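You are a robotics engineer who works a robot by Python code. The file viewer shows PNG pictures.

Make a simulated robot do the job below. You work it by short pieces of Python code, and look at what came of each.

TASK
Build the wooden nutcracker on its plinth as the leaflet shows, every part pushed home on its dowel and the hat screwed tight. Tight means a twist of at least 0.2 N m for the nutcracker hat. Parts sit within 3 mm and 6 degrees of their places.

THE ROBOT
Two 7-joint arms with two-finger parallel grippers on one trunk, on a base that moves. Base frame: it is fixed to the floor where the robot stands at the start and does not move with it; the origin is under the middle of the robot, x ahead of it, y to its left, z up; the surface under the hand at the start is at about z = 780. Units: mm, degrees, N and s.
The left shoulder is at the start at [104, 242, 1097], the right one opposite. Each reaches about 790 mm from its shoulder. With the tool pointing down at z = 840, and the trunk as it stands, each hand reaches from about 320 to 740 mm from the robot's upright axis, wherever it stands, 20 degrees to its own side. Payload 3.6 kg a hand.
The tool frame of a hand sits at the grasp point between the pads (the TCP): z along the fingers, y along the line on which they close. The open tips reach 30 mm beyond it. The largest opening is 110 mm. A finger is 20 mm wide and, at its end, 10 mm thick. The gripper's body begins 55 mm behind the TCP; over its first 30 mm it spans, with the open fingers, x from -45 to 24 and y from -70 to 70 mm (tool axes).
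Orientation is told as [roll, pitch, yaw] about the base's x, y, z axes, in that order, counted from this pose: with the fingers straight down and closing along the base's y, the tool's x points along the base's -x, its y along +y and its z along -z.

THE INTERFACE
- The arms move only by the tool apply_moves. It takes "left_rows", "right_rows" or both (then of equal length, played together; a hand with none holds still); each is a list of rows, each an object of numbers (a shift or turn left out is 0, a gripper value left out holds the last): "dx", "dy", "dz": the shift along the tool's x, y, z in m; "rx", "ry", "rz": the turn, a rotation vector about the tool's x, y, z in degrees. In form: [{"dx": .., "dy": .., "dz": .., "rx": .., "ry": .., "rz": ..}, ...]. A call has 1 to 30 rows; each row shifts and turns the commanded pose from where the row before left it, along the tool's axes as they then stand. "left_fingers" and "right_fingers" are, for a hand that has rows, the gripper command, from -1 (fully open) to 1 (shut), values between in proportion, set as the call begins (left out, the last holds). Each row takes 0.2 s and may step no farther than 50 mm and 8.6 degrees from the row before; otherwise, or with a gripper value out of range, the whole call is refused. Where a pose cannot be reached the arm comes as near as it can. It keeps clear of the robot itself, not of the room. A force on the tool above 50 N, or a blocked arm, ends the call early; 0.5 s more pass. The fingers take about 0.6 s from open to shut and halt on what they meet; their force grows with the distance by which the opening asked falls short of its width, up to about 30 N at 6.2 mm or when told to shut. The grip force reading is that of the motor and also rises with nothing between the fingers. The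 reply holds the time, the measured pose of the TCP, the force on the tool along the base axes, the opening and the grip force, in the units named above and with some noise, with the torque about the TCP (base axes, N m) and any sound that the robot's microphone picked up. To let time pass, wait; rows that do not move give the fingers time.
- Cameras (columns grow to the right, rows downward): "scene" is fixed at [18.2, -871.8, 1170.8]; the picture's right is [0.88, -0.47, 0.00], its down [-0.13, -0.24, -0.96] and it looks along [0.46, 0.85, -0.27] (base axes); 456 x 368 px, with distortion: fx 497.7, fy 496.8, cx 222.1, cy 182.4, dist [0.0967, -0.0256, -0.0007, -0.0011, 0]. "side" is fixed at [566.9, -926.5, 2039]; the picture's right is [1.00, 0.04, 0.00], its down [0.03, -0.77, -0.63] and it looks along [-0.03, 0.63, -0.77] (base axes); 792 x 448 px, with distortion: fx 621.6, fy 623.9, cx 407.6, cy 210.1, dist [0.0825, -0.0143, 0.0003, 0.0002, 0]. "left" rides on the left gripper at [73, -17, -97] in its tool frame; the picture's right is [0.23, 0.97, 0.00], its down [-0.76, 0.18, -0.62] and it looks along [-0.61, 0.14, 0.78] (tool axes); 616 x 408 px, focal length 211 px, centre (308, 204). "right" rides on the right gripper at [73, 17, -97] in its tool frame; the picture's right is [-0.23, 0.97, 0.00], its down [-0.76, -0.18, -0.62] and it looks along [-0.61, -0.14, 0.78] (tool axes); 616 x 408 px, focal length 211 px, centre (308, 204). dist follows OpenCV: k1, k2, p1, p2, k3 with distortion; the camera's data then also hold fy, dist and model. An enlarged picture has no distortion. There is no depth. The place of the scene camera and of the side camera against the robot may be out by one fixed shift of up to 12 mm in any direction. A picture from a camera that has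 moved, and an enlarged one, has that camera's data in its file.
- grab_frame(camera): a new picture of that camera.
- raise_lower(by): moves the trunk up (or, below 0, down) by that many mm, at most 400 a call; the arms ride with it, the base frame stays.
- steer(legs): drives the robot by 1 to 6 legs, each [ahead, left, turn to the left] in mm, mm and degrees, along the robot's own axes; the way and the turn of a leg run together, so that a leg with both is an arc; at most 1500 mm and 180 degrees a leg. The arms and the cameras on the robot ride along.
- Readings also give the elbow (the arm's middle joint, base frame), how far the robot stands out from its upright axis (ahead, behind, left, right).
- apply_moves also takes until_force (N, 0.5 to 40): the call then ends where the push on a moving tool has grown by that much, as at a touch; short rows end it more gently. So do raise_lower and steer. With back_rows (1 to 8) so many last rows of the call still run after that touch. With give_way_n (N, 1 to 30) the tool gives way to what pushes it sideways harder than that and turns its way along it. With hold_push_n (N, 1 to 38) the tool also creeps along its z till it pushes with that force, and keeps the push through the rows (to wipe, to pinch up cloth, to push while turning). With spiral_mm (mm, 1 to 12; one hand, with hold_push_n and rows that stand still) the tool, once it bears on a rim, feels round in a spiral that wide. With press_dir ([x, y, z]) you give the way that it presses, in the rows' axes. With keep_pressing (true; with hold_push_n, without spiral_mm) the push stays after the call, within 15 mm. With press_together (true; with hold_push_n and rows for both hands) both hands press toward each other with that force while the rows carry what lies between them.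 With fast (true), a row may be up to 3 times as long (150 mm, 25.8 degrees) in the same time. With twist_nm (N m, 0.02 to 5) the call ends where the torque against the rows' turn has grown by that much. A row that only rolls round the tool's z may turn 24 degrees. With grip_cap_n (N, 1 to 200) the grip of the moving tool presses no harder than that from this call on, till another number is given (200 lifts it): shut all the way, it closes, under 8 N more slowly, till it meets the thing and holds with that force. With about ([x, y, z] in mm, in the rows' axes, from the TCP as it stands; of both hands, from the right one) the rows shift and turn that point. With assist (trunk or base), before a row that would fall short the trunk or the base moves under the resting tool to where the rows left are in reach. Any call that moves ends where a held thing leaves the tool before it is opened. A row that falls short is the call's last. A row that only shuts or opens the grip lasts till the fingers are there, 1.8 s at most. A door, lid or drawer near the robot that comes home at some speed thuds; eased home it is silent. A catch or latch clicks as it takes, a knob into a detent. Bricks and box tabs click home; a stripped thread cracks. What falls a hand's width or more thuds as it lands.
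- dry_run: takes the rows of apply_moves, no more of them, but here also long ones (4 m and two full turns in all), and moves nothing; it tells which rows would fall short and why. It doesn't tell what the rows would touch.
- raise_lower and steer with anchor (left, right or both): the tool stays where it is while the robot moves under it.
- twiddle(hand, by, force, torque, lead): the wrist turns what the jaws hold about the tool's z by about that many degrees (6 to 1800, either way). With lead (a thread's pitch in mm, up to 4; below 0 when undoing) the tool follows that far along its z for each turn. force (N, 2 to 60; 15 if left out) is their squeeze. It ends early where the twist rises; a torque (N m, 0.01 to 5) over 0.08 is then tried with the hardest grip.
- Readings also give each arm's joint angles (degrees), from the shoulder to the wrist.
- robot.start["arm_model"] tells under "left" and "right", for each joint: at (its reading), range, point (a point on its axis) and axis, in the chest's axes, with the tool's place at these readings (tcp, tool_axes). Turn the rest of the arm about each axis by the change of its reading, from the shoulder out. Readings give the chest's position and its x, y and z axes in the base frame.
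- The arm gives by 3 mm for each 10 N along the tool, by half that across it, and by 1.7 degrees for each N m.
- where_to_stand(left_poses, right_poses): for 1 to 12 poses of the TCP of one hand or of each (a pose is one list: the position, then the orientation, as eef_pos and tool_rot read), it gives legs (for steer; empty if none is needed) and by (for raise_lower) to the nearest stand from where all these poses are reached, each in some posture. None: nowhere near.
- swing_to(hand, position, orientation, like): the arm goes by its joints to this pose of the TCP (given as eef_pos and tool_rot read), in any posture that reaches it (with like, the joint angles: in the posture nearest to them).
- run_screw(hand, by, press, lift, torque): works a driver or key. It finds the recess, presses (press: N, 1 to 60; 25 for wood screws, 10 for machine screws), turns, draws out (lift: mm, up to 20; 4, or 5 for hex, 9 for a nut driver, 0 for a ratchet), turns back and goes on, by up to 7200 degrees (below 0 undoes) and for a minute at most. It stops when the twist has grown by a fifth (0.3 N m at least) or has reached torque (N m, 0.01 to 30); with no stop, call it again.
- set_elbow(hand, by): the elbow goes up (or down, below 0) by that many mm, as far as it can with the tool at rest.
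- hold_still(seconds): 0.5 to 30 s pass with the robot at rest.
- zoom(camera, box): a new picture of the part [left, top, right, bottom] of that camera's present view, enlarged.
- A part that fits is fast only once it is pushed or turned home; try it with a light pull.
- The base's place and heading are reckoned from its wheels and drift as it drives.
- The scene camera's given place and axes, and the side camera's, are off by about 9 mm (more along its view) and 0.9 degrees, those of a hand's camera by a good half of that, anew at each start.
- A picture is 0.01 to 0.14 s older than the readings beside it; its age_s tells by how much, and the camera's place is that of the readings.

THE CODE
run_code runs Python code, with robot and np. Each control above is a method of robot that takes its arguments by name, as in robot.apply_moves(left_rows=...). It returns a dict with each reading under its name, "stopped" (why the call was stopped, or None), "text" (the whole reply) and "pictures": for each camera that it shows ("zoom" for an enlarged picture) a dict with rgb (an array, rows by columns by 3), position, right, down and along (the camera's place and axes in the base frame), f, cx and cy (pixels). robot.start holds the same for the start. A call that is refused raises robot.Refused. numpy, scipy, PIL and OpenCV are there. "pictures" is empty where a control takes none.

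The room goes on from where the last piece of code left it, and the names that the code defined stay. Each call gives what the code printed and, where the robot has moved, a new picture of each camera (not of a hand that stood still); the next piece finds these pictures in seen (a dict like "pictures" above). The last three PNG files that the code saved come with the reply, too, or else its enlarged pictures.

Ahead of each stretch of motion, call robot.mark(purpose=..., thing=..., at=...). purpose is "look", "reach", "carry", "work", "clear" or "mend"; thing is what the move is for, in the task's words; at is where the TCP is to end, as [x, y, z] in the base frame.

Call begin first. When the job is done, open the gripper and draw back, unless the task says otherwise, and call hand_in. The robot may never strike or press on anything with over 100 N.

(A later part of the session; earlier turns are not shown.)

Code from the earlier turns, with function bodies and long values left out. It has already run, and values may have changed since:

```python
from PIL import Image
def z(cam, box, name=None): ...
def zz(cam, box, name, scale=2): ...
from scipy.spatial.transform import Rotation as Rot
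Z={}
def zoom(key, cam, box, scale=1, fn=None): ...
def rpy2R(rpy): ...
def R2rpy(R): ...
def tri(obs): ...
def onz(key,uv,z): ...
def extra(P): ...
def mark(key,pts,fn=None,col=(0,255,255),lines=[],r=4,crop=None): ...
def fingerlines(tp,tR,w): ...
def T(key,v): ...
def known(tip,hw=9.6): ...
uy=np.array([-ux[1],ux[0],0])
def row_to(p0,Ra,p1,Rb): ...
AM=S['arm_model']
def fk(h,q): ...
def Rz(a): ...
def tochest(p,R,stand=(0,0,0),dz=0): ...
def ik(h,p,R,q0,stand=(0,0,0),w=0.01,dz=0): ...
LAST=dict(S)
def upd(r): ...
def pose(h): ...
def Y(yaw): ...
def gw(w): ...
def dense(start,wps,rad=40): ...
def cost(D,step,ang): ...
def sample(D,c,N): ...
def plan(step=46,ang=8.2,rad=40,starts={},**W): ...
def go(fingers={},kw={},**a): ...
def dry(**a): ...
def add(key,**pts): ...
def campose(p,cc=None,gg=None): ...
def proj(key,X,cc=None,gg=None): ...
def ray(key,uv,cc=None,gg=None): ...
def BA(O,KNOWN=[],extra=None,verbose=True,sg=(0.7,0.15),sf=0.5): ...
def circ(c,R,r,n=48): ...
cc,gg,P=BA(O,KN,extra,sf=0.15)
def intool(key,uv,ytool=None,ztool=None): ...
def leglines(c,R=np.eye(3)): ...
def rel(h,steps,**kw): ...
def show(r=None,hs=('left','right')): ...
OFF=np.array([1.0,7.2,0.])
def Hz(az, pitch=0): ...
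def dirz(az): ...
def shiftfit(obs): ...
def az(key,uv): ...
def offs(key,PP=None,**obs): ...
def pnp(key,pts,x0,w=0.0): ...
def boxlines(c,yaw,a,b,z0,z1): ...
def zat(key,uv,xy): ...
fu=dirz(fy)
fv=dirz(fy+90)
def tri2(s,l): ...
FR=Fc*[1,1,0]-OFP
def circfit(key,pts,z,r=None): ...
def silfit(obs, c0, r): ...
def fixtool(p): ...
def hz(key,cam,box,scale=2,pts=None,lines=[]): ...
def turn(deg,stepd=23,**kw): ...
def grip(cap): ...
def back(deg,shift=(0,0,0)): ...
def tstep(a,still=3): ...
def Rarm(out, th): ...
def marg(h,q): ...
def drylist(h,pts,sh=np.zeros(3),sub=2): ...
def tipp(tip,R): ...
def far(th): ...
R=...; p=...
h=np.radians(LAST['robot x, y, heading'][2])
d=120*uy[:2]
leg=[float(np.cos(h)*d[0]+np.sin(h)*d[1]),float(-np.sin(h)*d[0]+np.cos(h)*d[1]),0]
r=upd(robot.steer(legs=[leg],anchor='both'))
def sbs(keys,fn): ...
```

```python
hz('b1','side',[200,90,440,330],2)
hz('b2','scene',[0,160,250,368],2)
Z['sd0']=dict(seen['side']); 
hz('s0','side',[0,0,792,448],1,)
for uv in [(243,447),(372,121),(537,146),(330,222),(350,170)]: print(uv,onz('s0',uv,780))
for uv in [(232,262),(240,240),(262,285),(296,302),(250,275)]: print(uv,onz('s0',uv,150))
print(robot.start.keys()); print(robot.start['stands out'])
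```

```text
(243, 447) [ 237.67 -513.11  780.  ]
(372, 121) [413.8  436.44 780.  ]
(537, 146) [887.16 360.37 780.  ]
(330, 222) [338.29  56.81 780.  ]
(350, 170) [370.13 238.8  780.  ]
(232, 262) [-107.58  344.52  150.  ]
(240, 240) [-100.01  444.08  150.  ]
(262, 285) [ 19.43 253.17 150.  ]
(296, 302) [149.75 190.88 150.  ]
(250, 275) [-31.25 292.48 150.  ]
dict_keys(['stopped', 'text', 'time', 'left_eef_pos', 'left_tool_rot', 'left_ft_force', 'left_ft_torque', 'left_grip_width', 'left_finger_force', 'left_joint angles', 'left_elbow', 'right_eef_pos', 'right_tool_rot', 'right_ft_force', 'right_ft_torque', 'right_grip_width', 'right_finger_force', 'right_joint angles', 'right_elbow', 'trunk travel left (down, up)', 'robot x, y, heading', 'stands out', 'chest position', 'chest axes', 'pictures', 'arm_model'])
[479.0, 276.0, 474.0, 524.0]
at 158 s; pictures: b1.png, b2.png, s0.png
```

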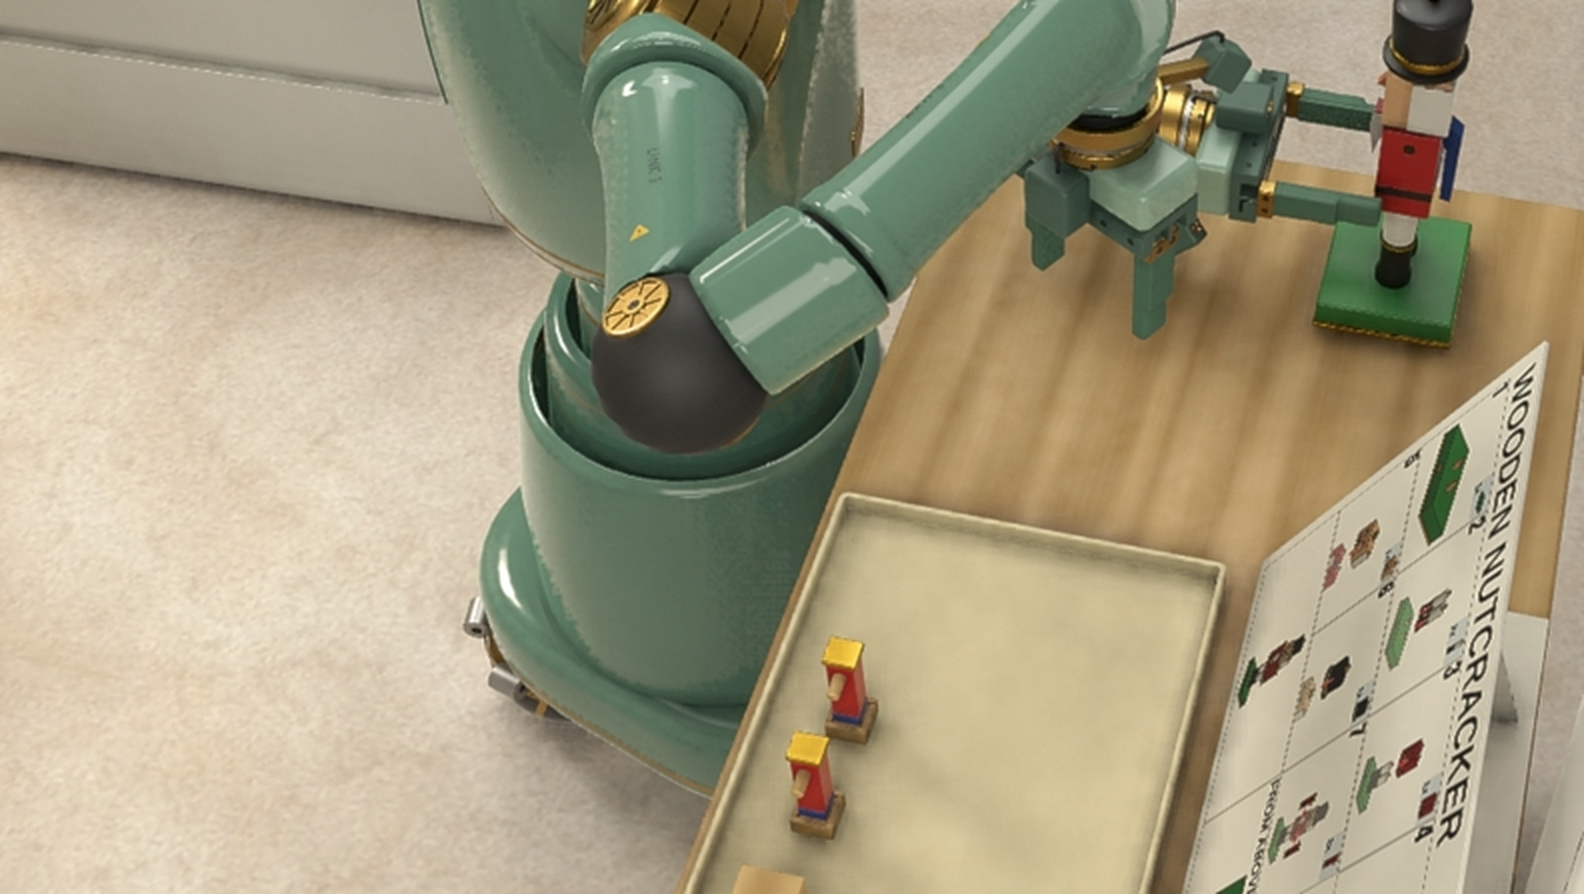

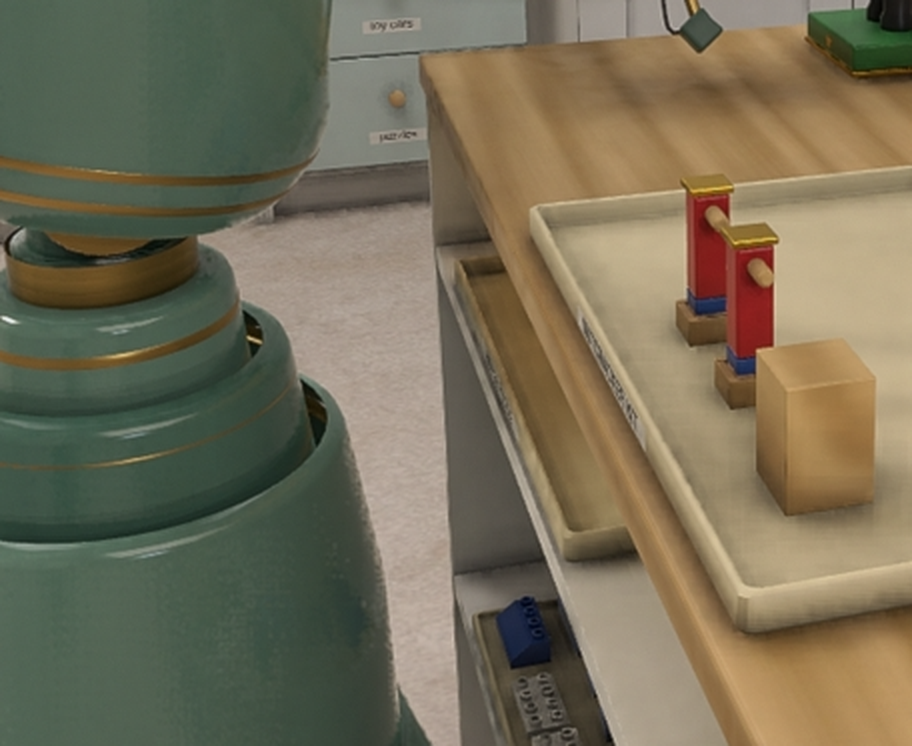

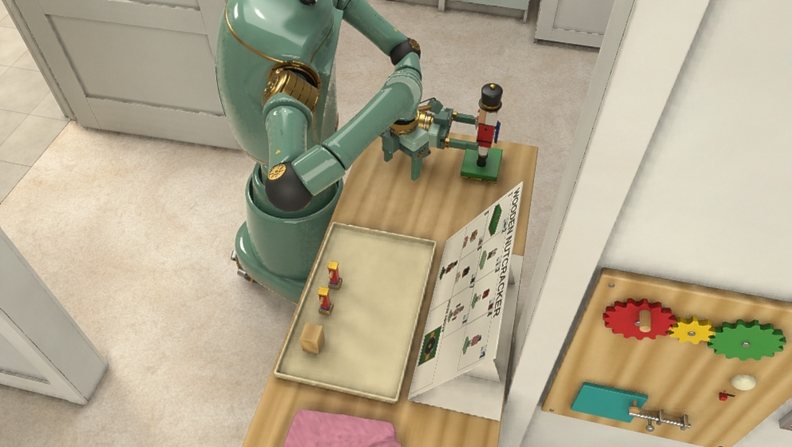

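```python
e1=np.array([374.9,-130.2,862.6]); e2=np.array([362.5,-198.9,862.9])
def seq1(th):
    Ra=Rarm(uy,th); t=e1-OFF+[0,0,-31]+1.5*uy
    Rn=Rarm(-fv,th)
    return [tipp(t-70*Ra[:,2],Ra),tipp(t,Ra),tipp(t+[0,0,70],Ra),(np.array([540,20,1000.]),Y(-190)),tipp(FR-70*fv+[0,0,928],Rn),tipp(FR-40*fv+[0,0,928],Rn)]
def seq2(th):
    Ra=Rarm(uy,th); t=e2-OFF+[0,0,-31]+1.5*uy
    return [tipp(t-70*Ra[:,2],Ra),tipp(t,Ra),tipp(t+[0,0,70],Ra),(np.array([480,-90,930.]),Y(-100)),(np.array([560,60,980.]),Y(-100))]+far(th)
for sh in [(0,0,0),(0,40,0),(0,75,0)]:
  for th in (25,35):
    print('---',sh,th); drylist('right',seq1(th),np.array(sh,float)); drylist('right',seq2(th),np.array(sh,float))
  drylist('left',[pose('left')],np.array(sh,float))
```

```text
--- (0, 0, 0) 25
right hand would fall short: row 1, 2, 3, 4 (row 1: joint 4 at its end (1 is at the shoulder); short by 77.0 mm and 14.0 degrees; another posture of the arm reaches the last pose; with assist the robot looks for a place from which the rows are in reach)
every row is in reach
--- (0, 0, 0) 35
right hand would fall short: row 1, 2, 3, 4 (row 1: joint 4, 5, 6 at its end (1 is at the shoulder); short by 96.0 mm and 20.0 degrees; another posture of the arm reaches the last pose; with assist the robot looks for a place from which the rows are in reach)
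right hand would fall short: row 1 (row 1: joint 4, 5 at its end (1 is at the shoulder); short by 76.0 mm and 14.0 degrees; another posture of the arm reaches the last pose; with assist the robot looks for a place from which the rows are in reach)
every row is in reach
--- (0, 40, 0) 25
every row is in reach
every row is in reach
--- (0, 40, 0) 35
right hand would fall short: row 1, 2 (row 1: joint 4, 5 at its end (1 is at the shoulder); short by 84.0 mm and 16.0 degrees; another posture of the arm reaches the last pose; with assist the robot looks for a place from which the rows are in reach)
every row is in reach
every row is in reach
--- (0, 75, 0) 25
every row is in reach
every row is in reach
--- (0, 75, 0) 35
every row is in reach
every row is in reach
every row is in reach
at 158 s; pictures: scene, side
```

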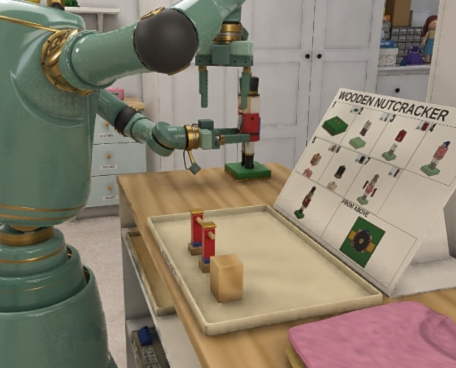

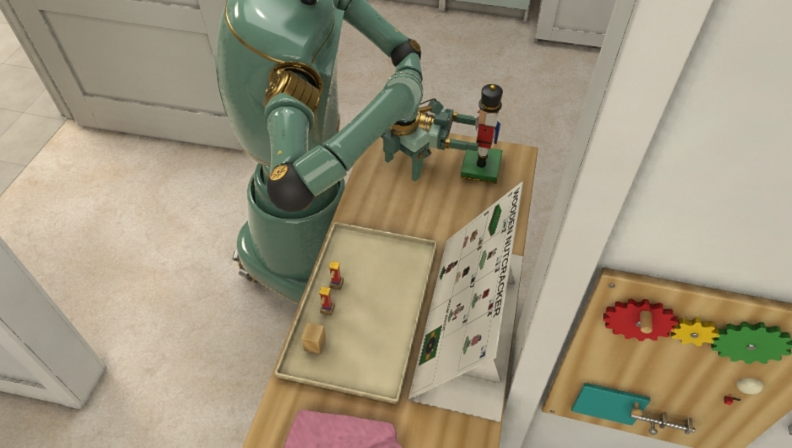

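```python
print(AM['right']['range'],AM['left']['range'])
r=upd(robot.steer(legs=[[-1,75,0]],anchor='left')); show(r); print(LAST['robot x, y, heading'],LAST['chest position'])
hz('l_post','left',[230,120,390,280],1)
hz('sd_post','side',[420,70,552,190],1)
hz('sc_post','scene',[212,70,288,190],1)
sbs(['l_pre2','l_post'],'c1.png'); sbs(['sd_pre2','sd_post'],'c2.png'); sbs(['sc_pre2','sc_post'],'c3.png')
```

```text
[[-66.0, 170.0], [-23.0, 147.0], [-147.0, 147.0], [2.0, 144.0], [-164.0, 164.0], [-164.0, 164.0], [-172.0, 172.0]] [[-66.0, 170.0], [-23.0, 147.0], [-147.0, 147.0], [2.0, 144.0], [-164.0, 164.0], [-164.0, 164.0], [-172.0, 172.0]]
  >> stops so far: 1
left [685.0, 274.1, 896.1] [-165.3, -89.7, 154.4] F [0.3, 0.1, -0.5] T [0.0, 0.01, -0.01] w 83.9 0.1 q [64, -14, -91, 78, -10, -98, 119]
right [518.5, 102.8, 1041.1] [-0.4, -0.1, -130.2] F [0.0, -0.5, 0.7] T [0.02, -0.01, 0.01] w 72.4 0.0 q [151, 82, -112, 128, -118, 134, -51]
[157.1, 461.4, -0.1] [241.3, 462.1, 1103.0]
at 161 s; pictures: scene, right, side, c1.png, c2.png, c3.png
```

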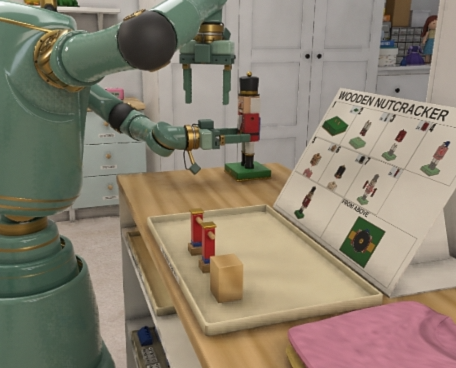

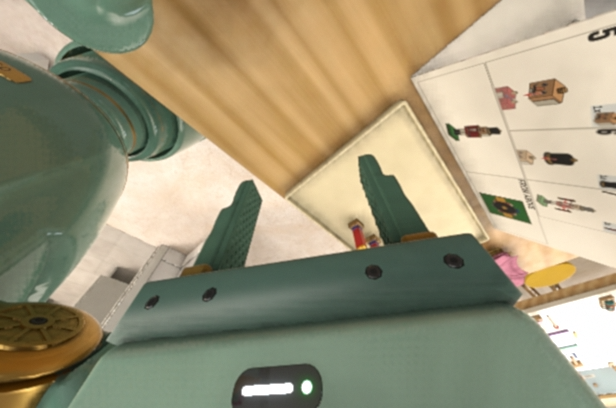

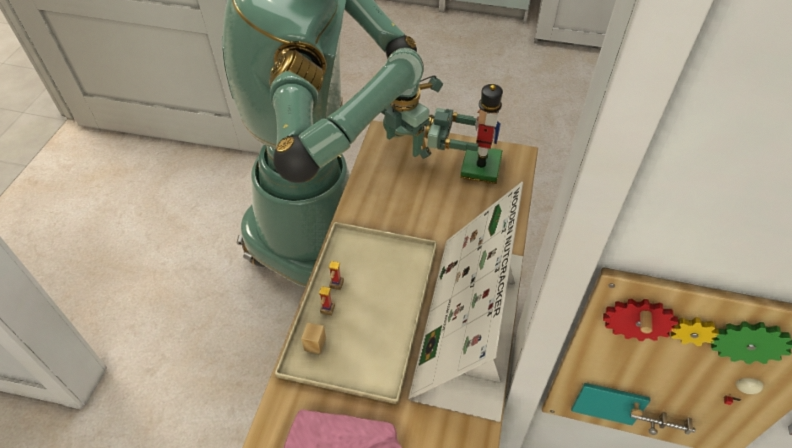

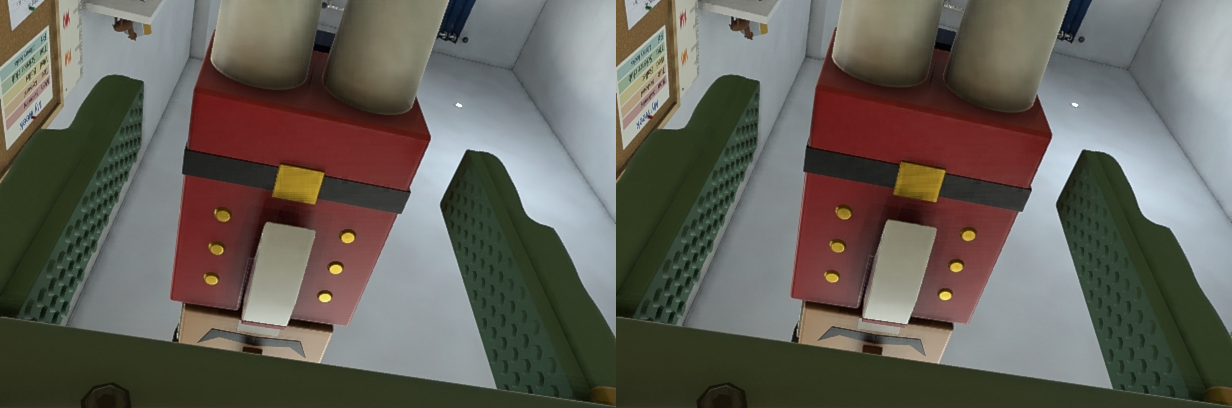

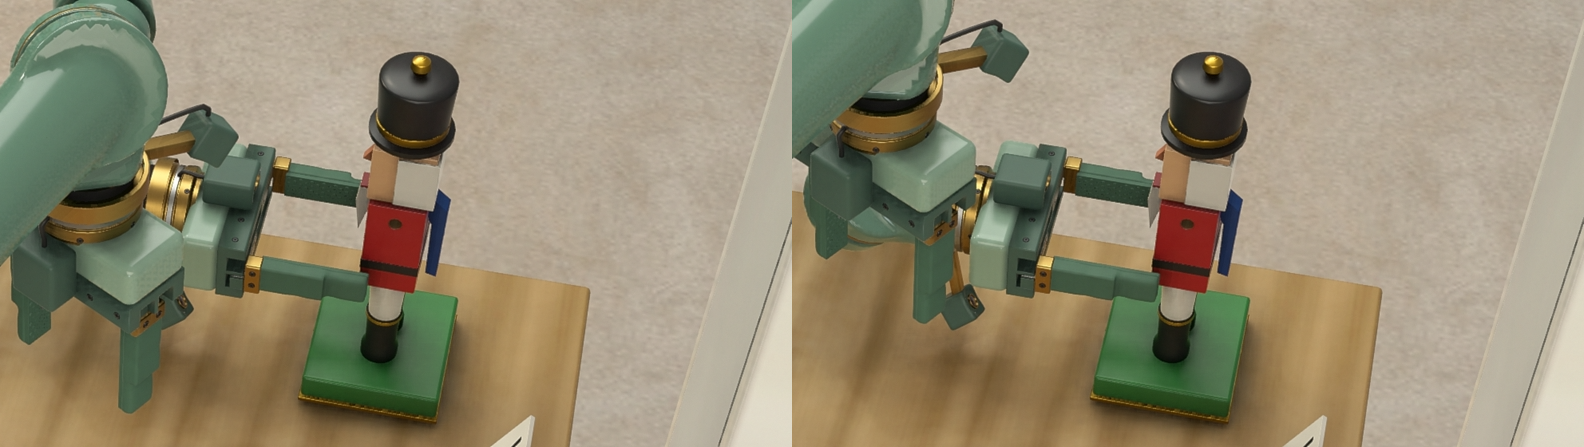

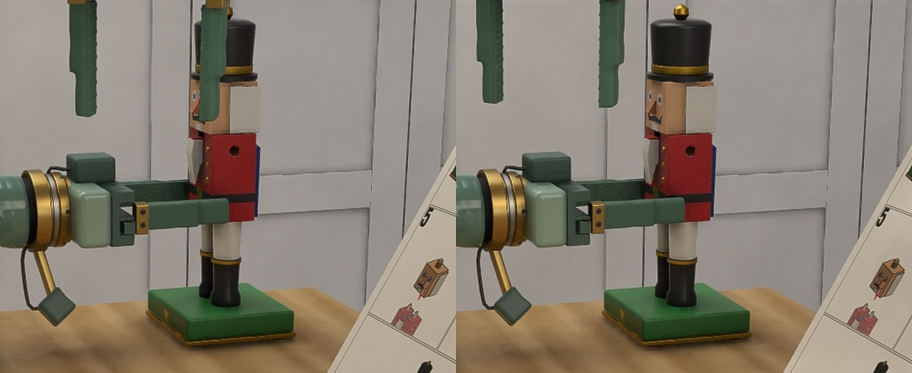

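```python
import cv2
def blobs_gold(key):
    im=Z[key]['rgb'].astype(float); m=((im[...,0]>140)&(im[...,1]>110)&(im[...,2]<70)&(im[...,1]>0.65*im[...,0])).astype(np.uint8)
    m[:150]=0; m[320:]=0; m[:,:170]=0; m[:,400:]=0
    n,lab,st,ce=cv2.connectedComponentsWithStats(m); o=[ce[i] for i in range(1,n) if st[i,4]>40]
    return np.array(sorted(o,key=lambda c:(round(c[0]/60),c[1])))
A=blobs_gold('l_pre2');B=blobs_gold('l_post'); print(A,B)
def face(key,uv): return intool(key,uv,ztool=23.5)
a=np.array([face('l_pre2',u) for u in A]); b=np.array([face('l_post',u) for u in B]); print(a.mean(0),b.mean(0),(b-a))
print(Z['l_pre2']['tp'],Z['l_post']['tp'])
```

```text
[[222.86 216.22]
 [215.84 249.15]
 [210.46 278.85]
 [299.01 182.24]
 [347.16 236.86]] [[227.33 214.1 ]
 [221.   246.84]
 [214.98 277.21]
 [314.82 182.76]
 [351.89 234.68]]
[-27.06  -7.12  23.5 ] [-26.02  -5.34  23.5 ] [[ 1.03  1.1   0.  ]
 [ 1.25  1.35  0.  ]
 [ 1.03  1.26 -0.  ]
 [ 0.79  4.1  -0.  ]
 [ 1.1   1.08  0.  ]]
[688.33 277.45 895.87] [686.79 275.11 897.35]
at 161 s; pictures: none, as the robot has not moved
```

```python
OFF=np.array([1.0,8.6,0]); OFP=np.array([0.3,5.7,0]); FR=np.array([726.9,274.05,0])-OFP
TH=35; Ra=Rarm(uy,TH); t1=e1-OFF+[0,0,-31]+1.5*uy
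pre=tipp(t1-55*Ra[:,2],Ra); print(pre[0])
pl,Rl=pose('left')
dry(right=[pre])
robot.mark(purpose='reach',thing='first arm',at=[float(x) for x in tipp(t1,Ra)[0]])
r=go(right=[pre],left=[(pl+1.2*fv,Rl)],fingers={'right':gw(44),'left':gw(66)})
hz('r1','right',[208,100,408,300],2,pts=[P[n]-OFF for n in ['a1mm','a1pm','a1mp','a1pp','a2mm','a2pm','a2mp','a2pp']]);
```

```text
[382.63 -89.31 901.23]
8 every row is in reach
  >> stops so far: 1
right [381.9, -89.7, 901.3] [0.3, -35.1, -100.2] F [0.3, 1.1, 0.1] T [-0.02, 0.03, 0.02] w 44.6 0.1 q [87, 120, -91, 142, -165, 116, -93]
left [685.6, 274.8, 898.4] [-163.6, -89.7, 152.7] F [-1.0, 0.4, 0.5] T [0.02, 0.02, -0.03] w 65.7 0.1 q [64, -14, -91, 78, -10, -97, 119]
at 163 s; pictures: scene, right, left, side, r1.png
```

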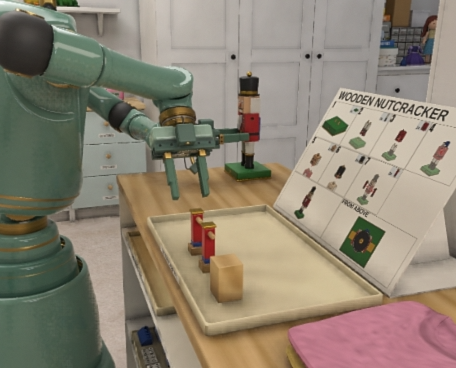

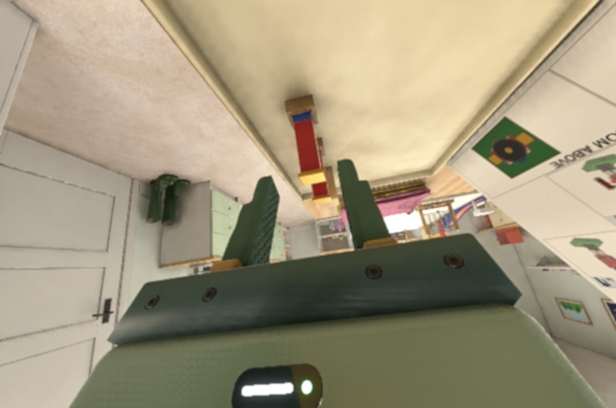

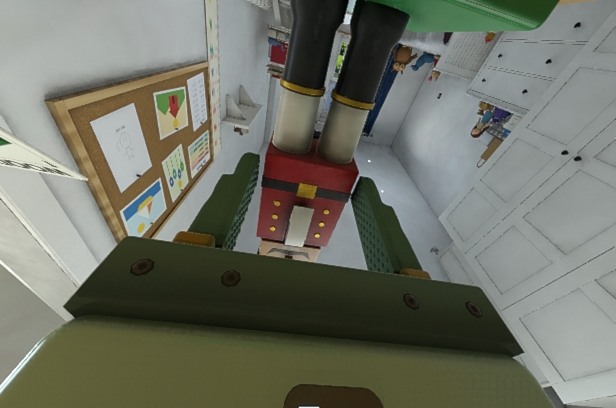

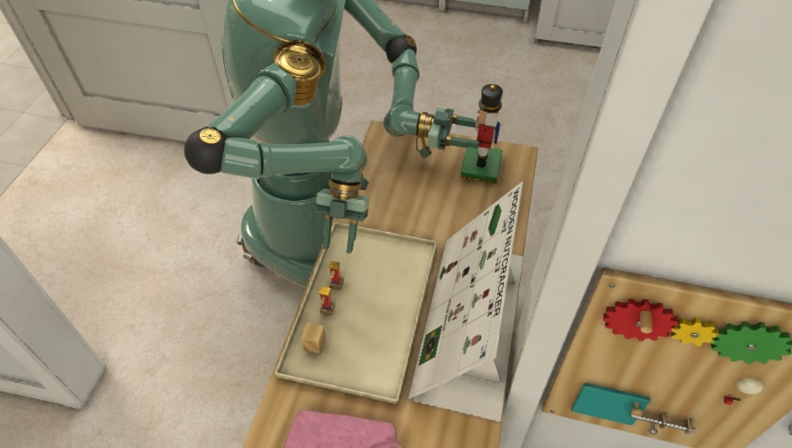

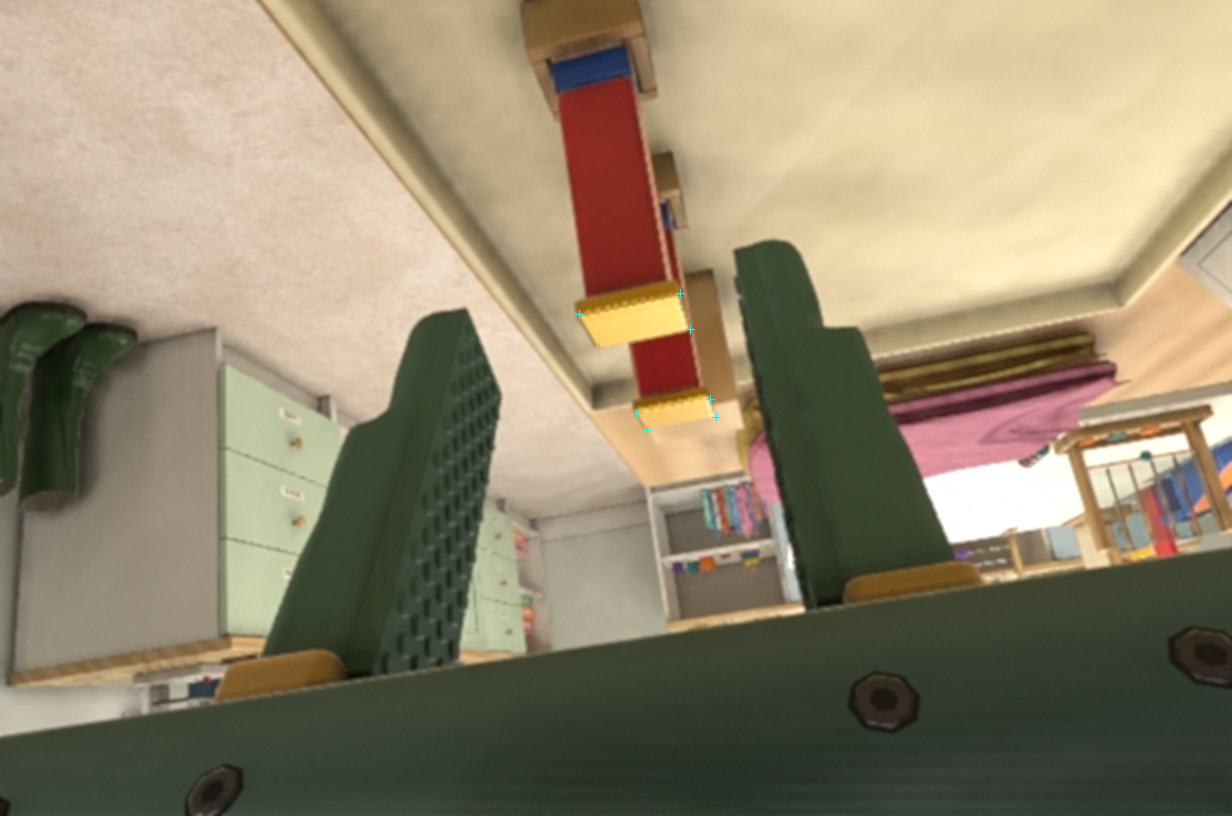

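```python
def fl(h,off):
    p,R=pose(h); w=LAST[h+'_grip_width']; L=[]
    for s in(-1,1):
        c=[np.array([x,s*w/2,z]) for x,z in[(-10,-20),(-10,30),(10,30),(10,-20)]]
        L.append([p+off+R@q for q in c])
    return L
hz('sd1','side',[270,200,402,320],2,pts=[P[n] for n in ['a1mm','a1pm','a1mp','a1pp']],lines=fl('right',OFF))
hz('sc1','scene',[150,160,240,250],2,pts=[P[n] for n in ['a1mm','a1pm','a1mp','a1pp']],lines=fl('right',OFF))
hz('r1b','right',[258,85,362,215],2,pts=[P[n]-OFF for n in ['a1mm','a1pm','a1mp','a1pp','a2mm','a2pm','a2mp','a2pp']]);
```

```text
at 163 s; pictures: sd1.png, sc1.png, r1b.png
```

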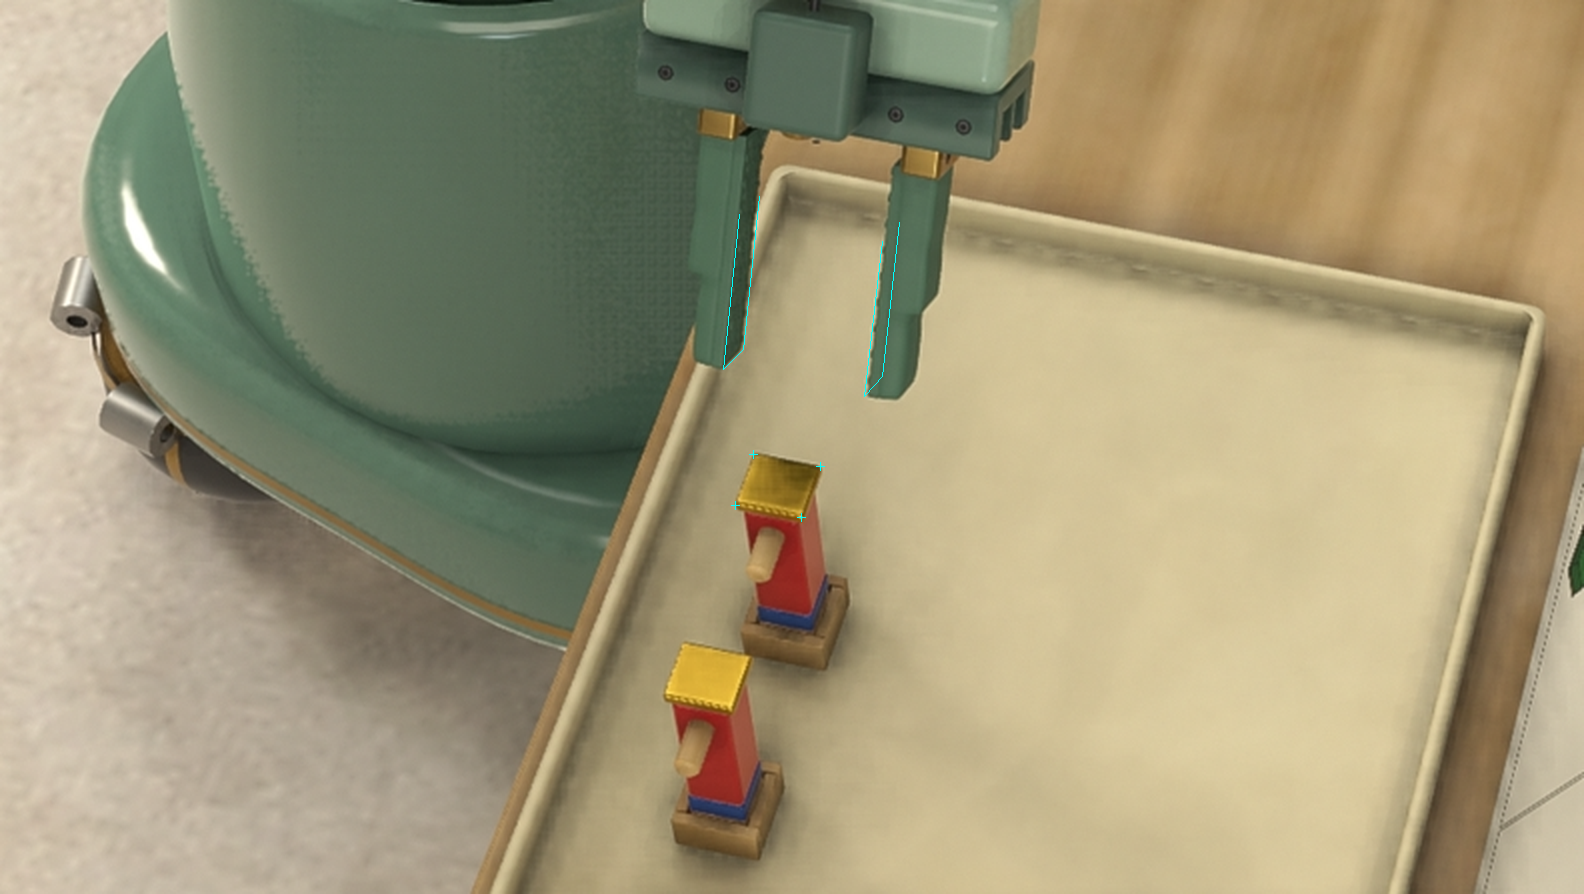

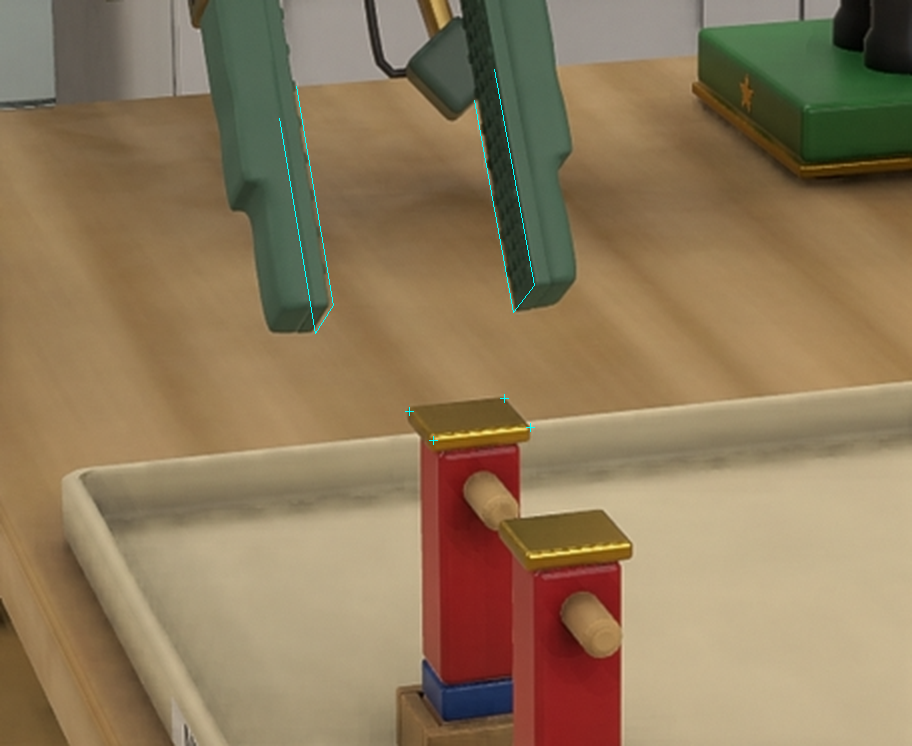

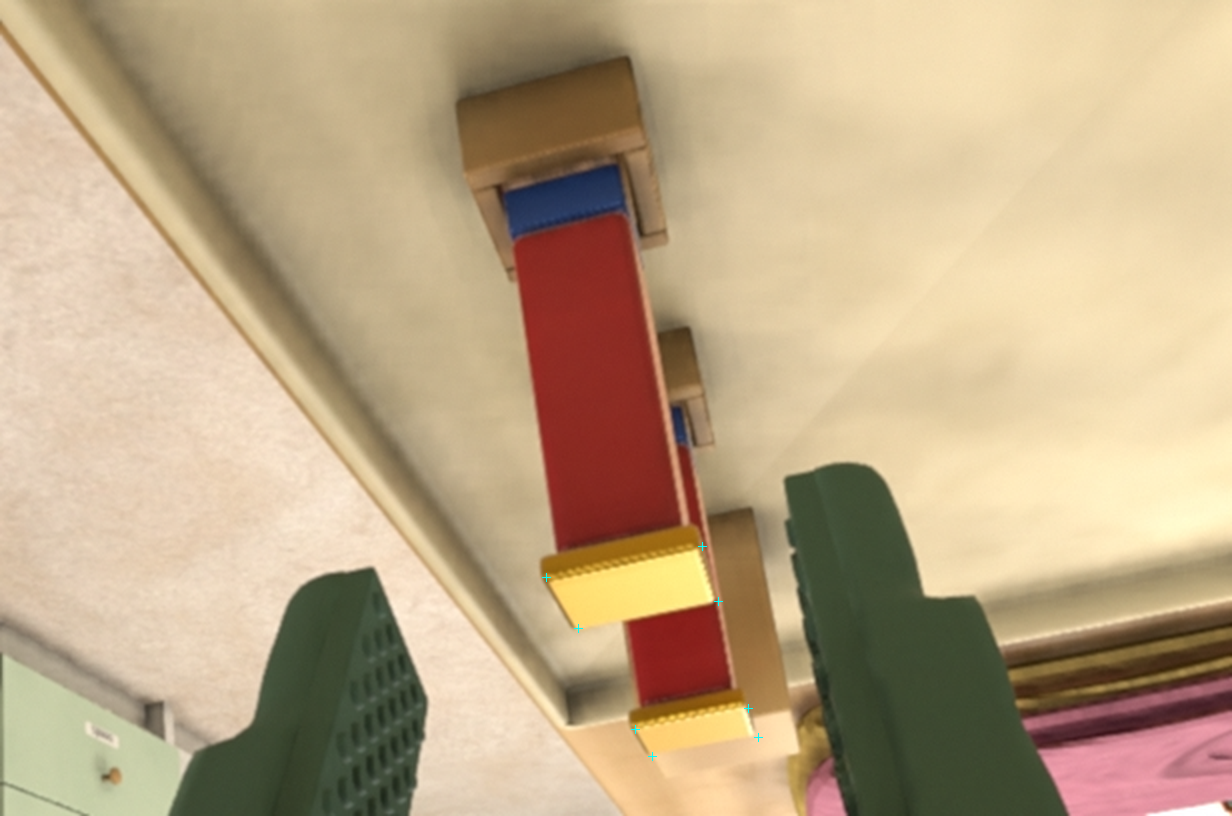

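```python
t1=e1-OFF+[0,0,-35.5]+2.0*uy+[-0.2,0,0]
g1=tipp(t1,Ra)
robot.mark(purpose='reach',thing='first arm',at=[float(x) for x in g1[0]])
r=go(right=[g1],left=[pose('left')],fingers={'right':gw(32),'left':1},step=35)
hz('sc1','scene',[165,180,240,270],2,pts=[P[n] for n in ['a1mm','a1pm','a1mp','a1pp']],lines=fl('right',OFF))
hz('r1b','right',[238,105,372,255],2,pts=[P[n]-OFF for n in ['a1mm','a1pm','a1mp','a1pp']]);
hz('sd1','side',[290,230,380,320],2,pts=[P[n] for n in ['a1mm','a1pm','a1mp','a1pp']],lines=fl('right',OFF));
```

```text
>> stops so far: 1
right [378.2, -119.2, 851.0] [0.3, -35.1, -100.2] F [-0.2, -0.3, 0.2] T [0.0, -0.01, 0.02] w 32.2 0.0 q [84, 118, -100, 135, -165, 102, -84]
left [685.1, 275.1, 898.9] [-171.0, -89.6, 160.1] F [-0.1, 1.0, 2.3] T [-0.02, 0.01, 0.02] w 59.7 29.9 q [64, -14, -91, 78, -10, -97, 119]
at 164 s; pictures: scene, right, left, side, sc1.png, r1b.png, sd1.png
```

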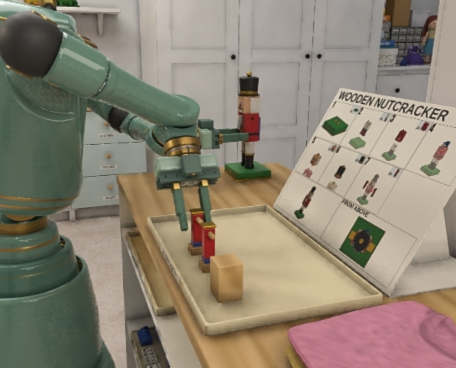

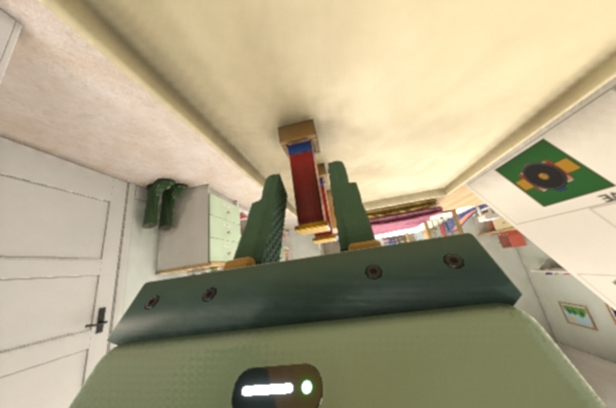

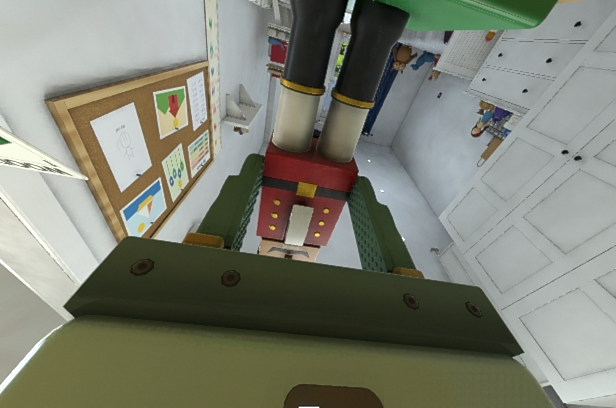

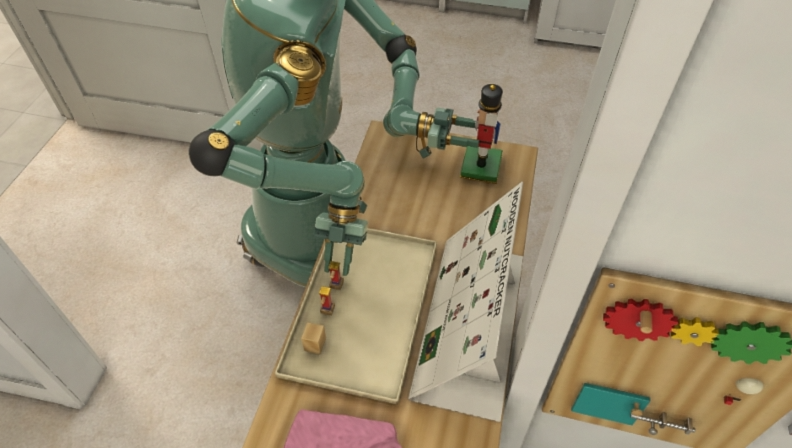

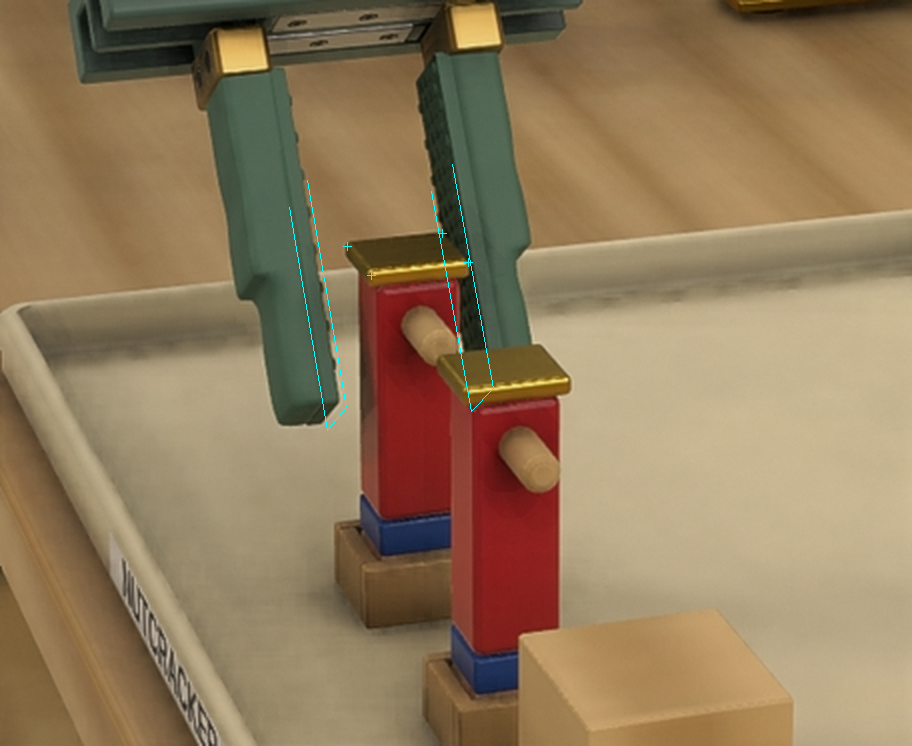

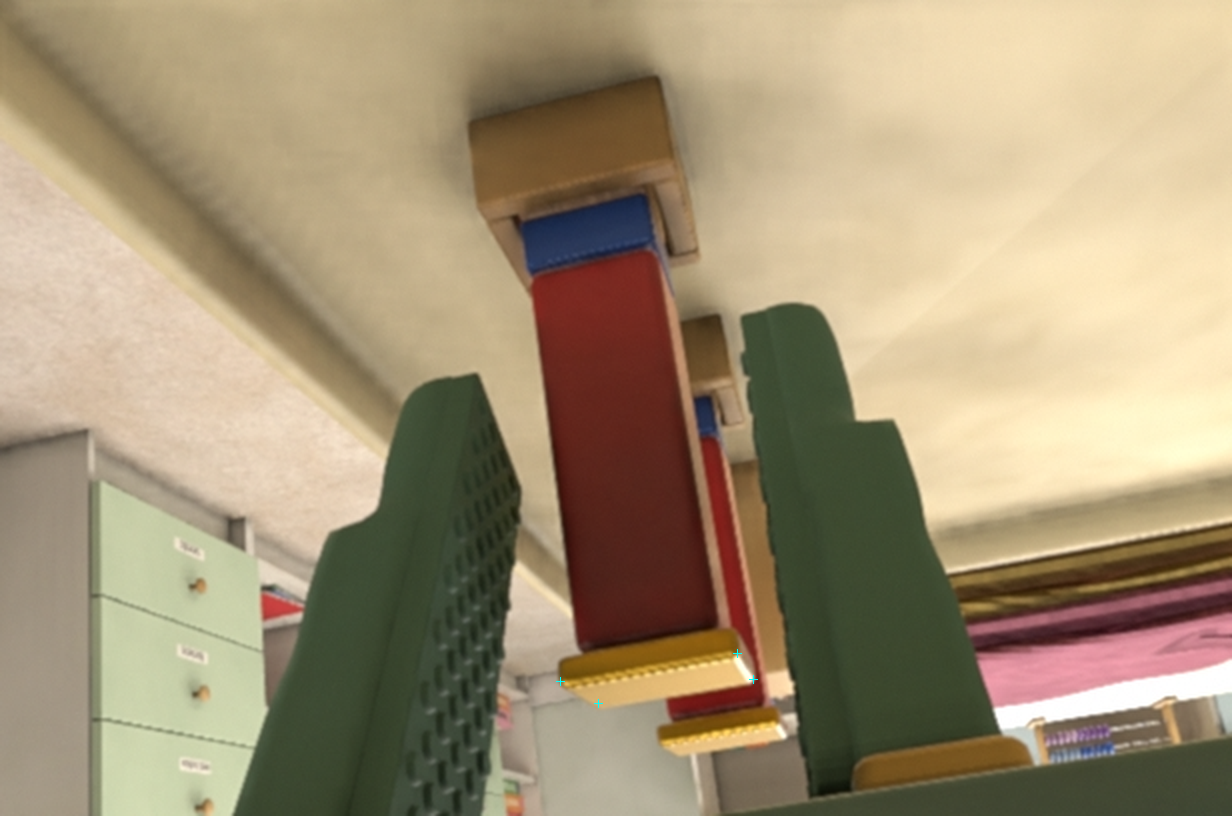

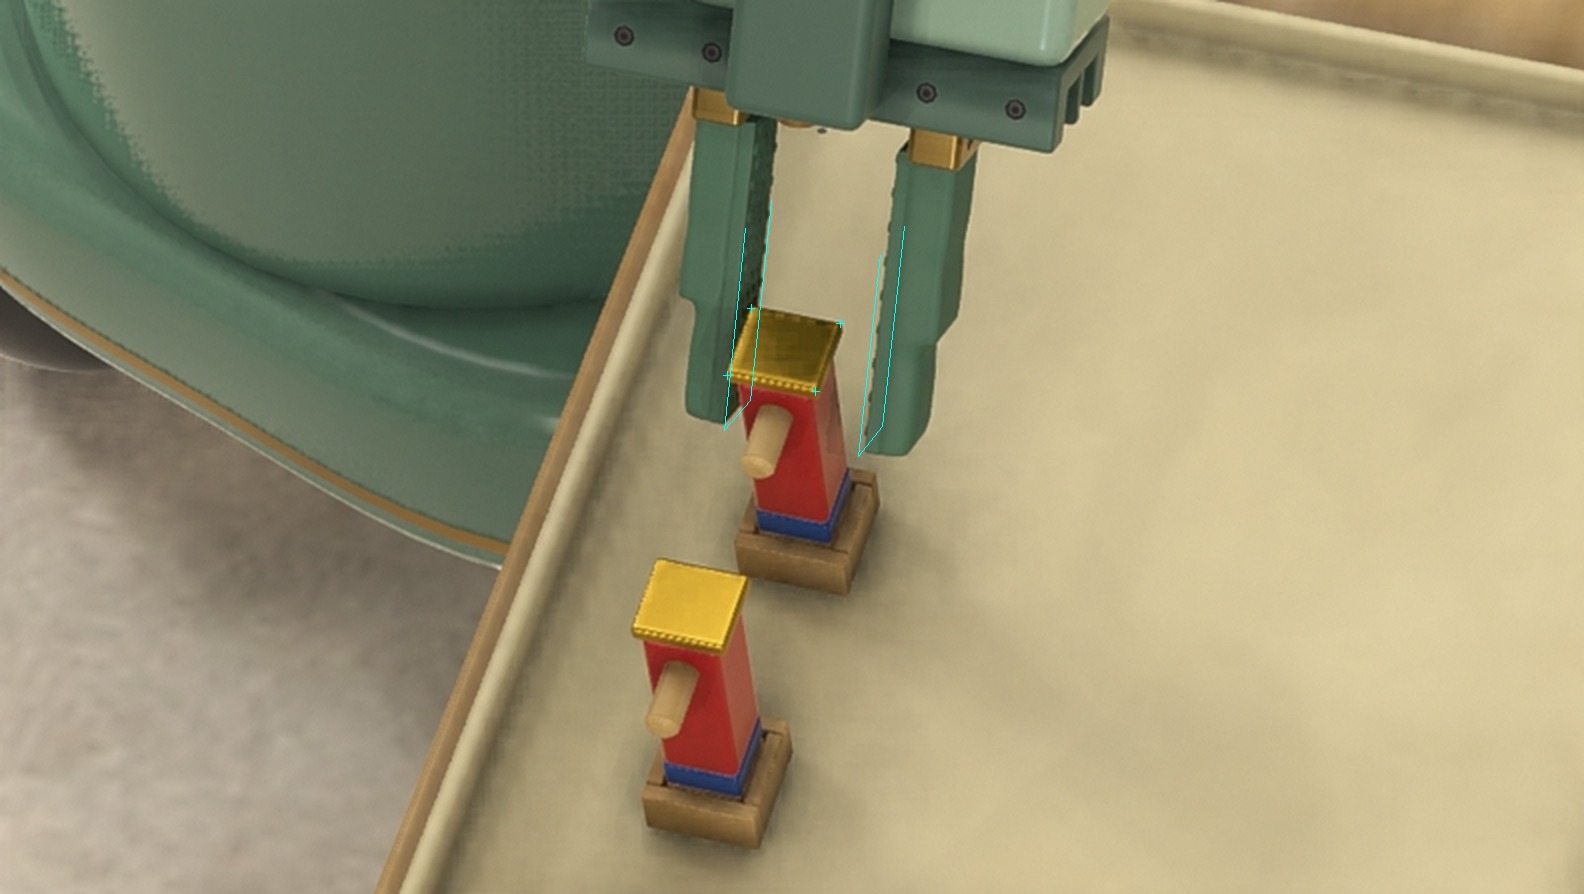

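```python
r=upd(robot.apply_moves(right_rows=[{}],right_fingers=1)); show(r,['right'])
hz('r2','right',[238,105,372,255],2)
p,R=pose('right'); 
Rn=Rarm(-fv,TH)
W=[(p+[0,0,55],R),(np.array([540,20,1000.]),Y(-190)),tipp(FR-105*fv-15*fu+[0,0,930],Rn),tipp(FR-67*fv+[0,0,919.5],Rn)]
dry(right=W,rad=30)
print(LAST['right_grip_width'])
```

```text
>> stops so far: 1
right [379.0, -119.7, 851.7] [-0.4, -34.9, -99.8] F [-1.2, 0.5, -0.2] T [0.04, 0.06, -0.04] w 17.0 29.7 q [84, 118, -99, 134, -164, 102, -85]
28 every row is in reach
17.0
at 165 s; pictures: scene, right, side, r2.png
```

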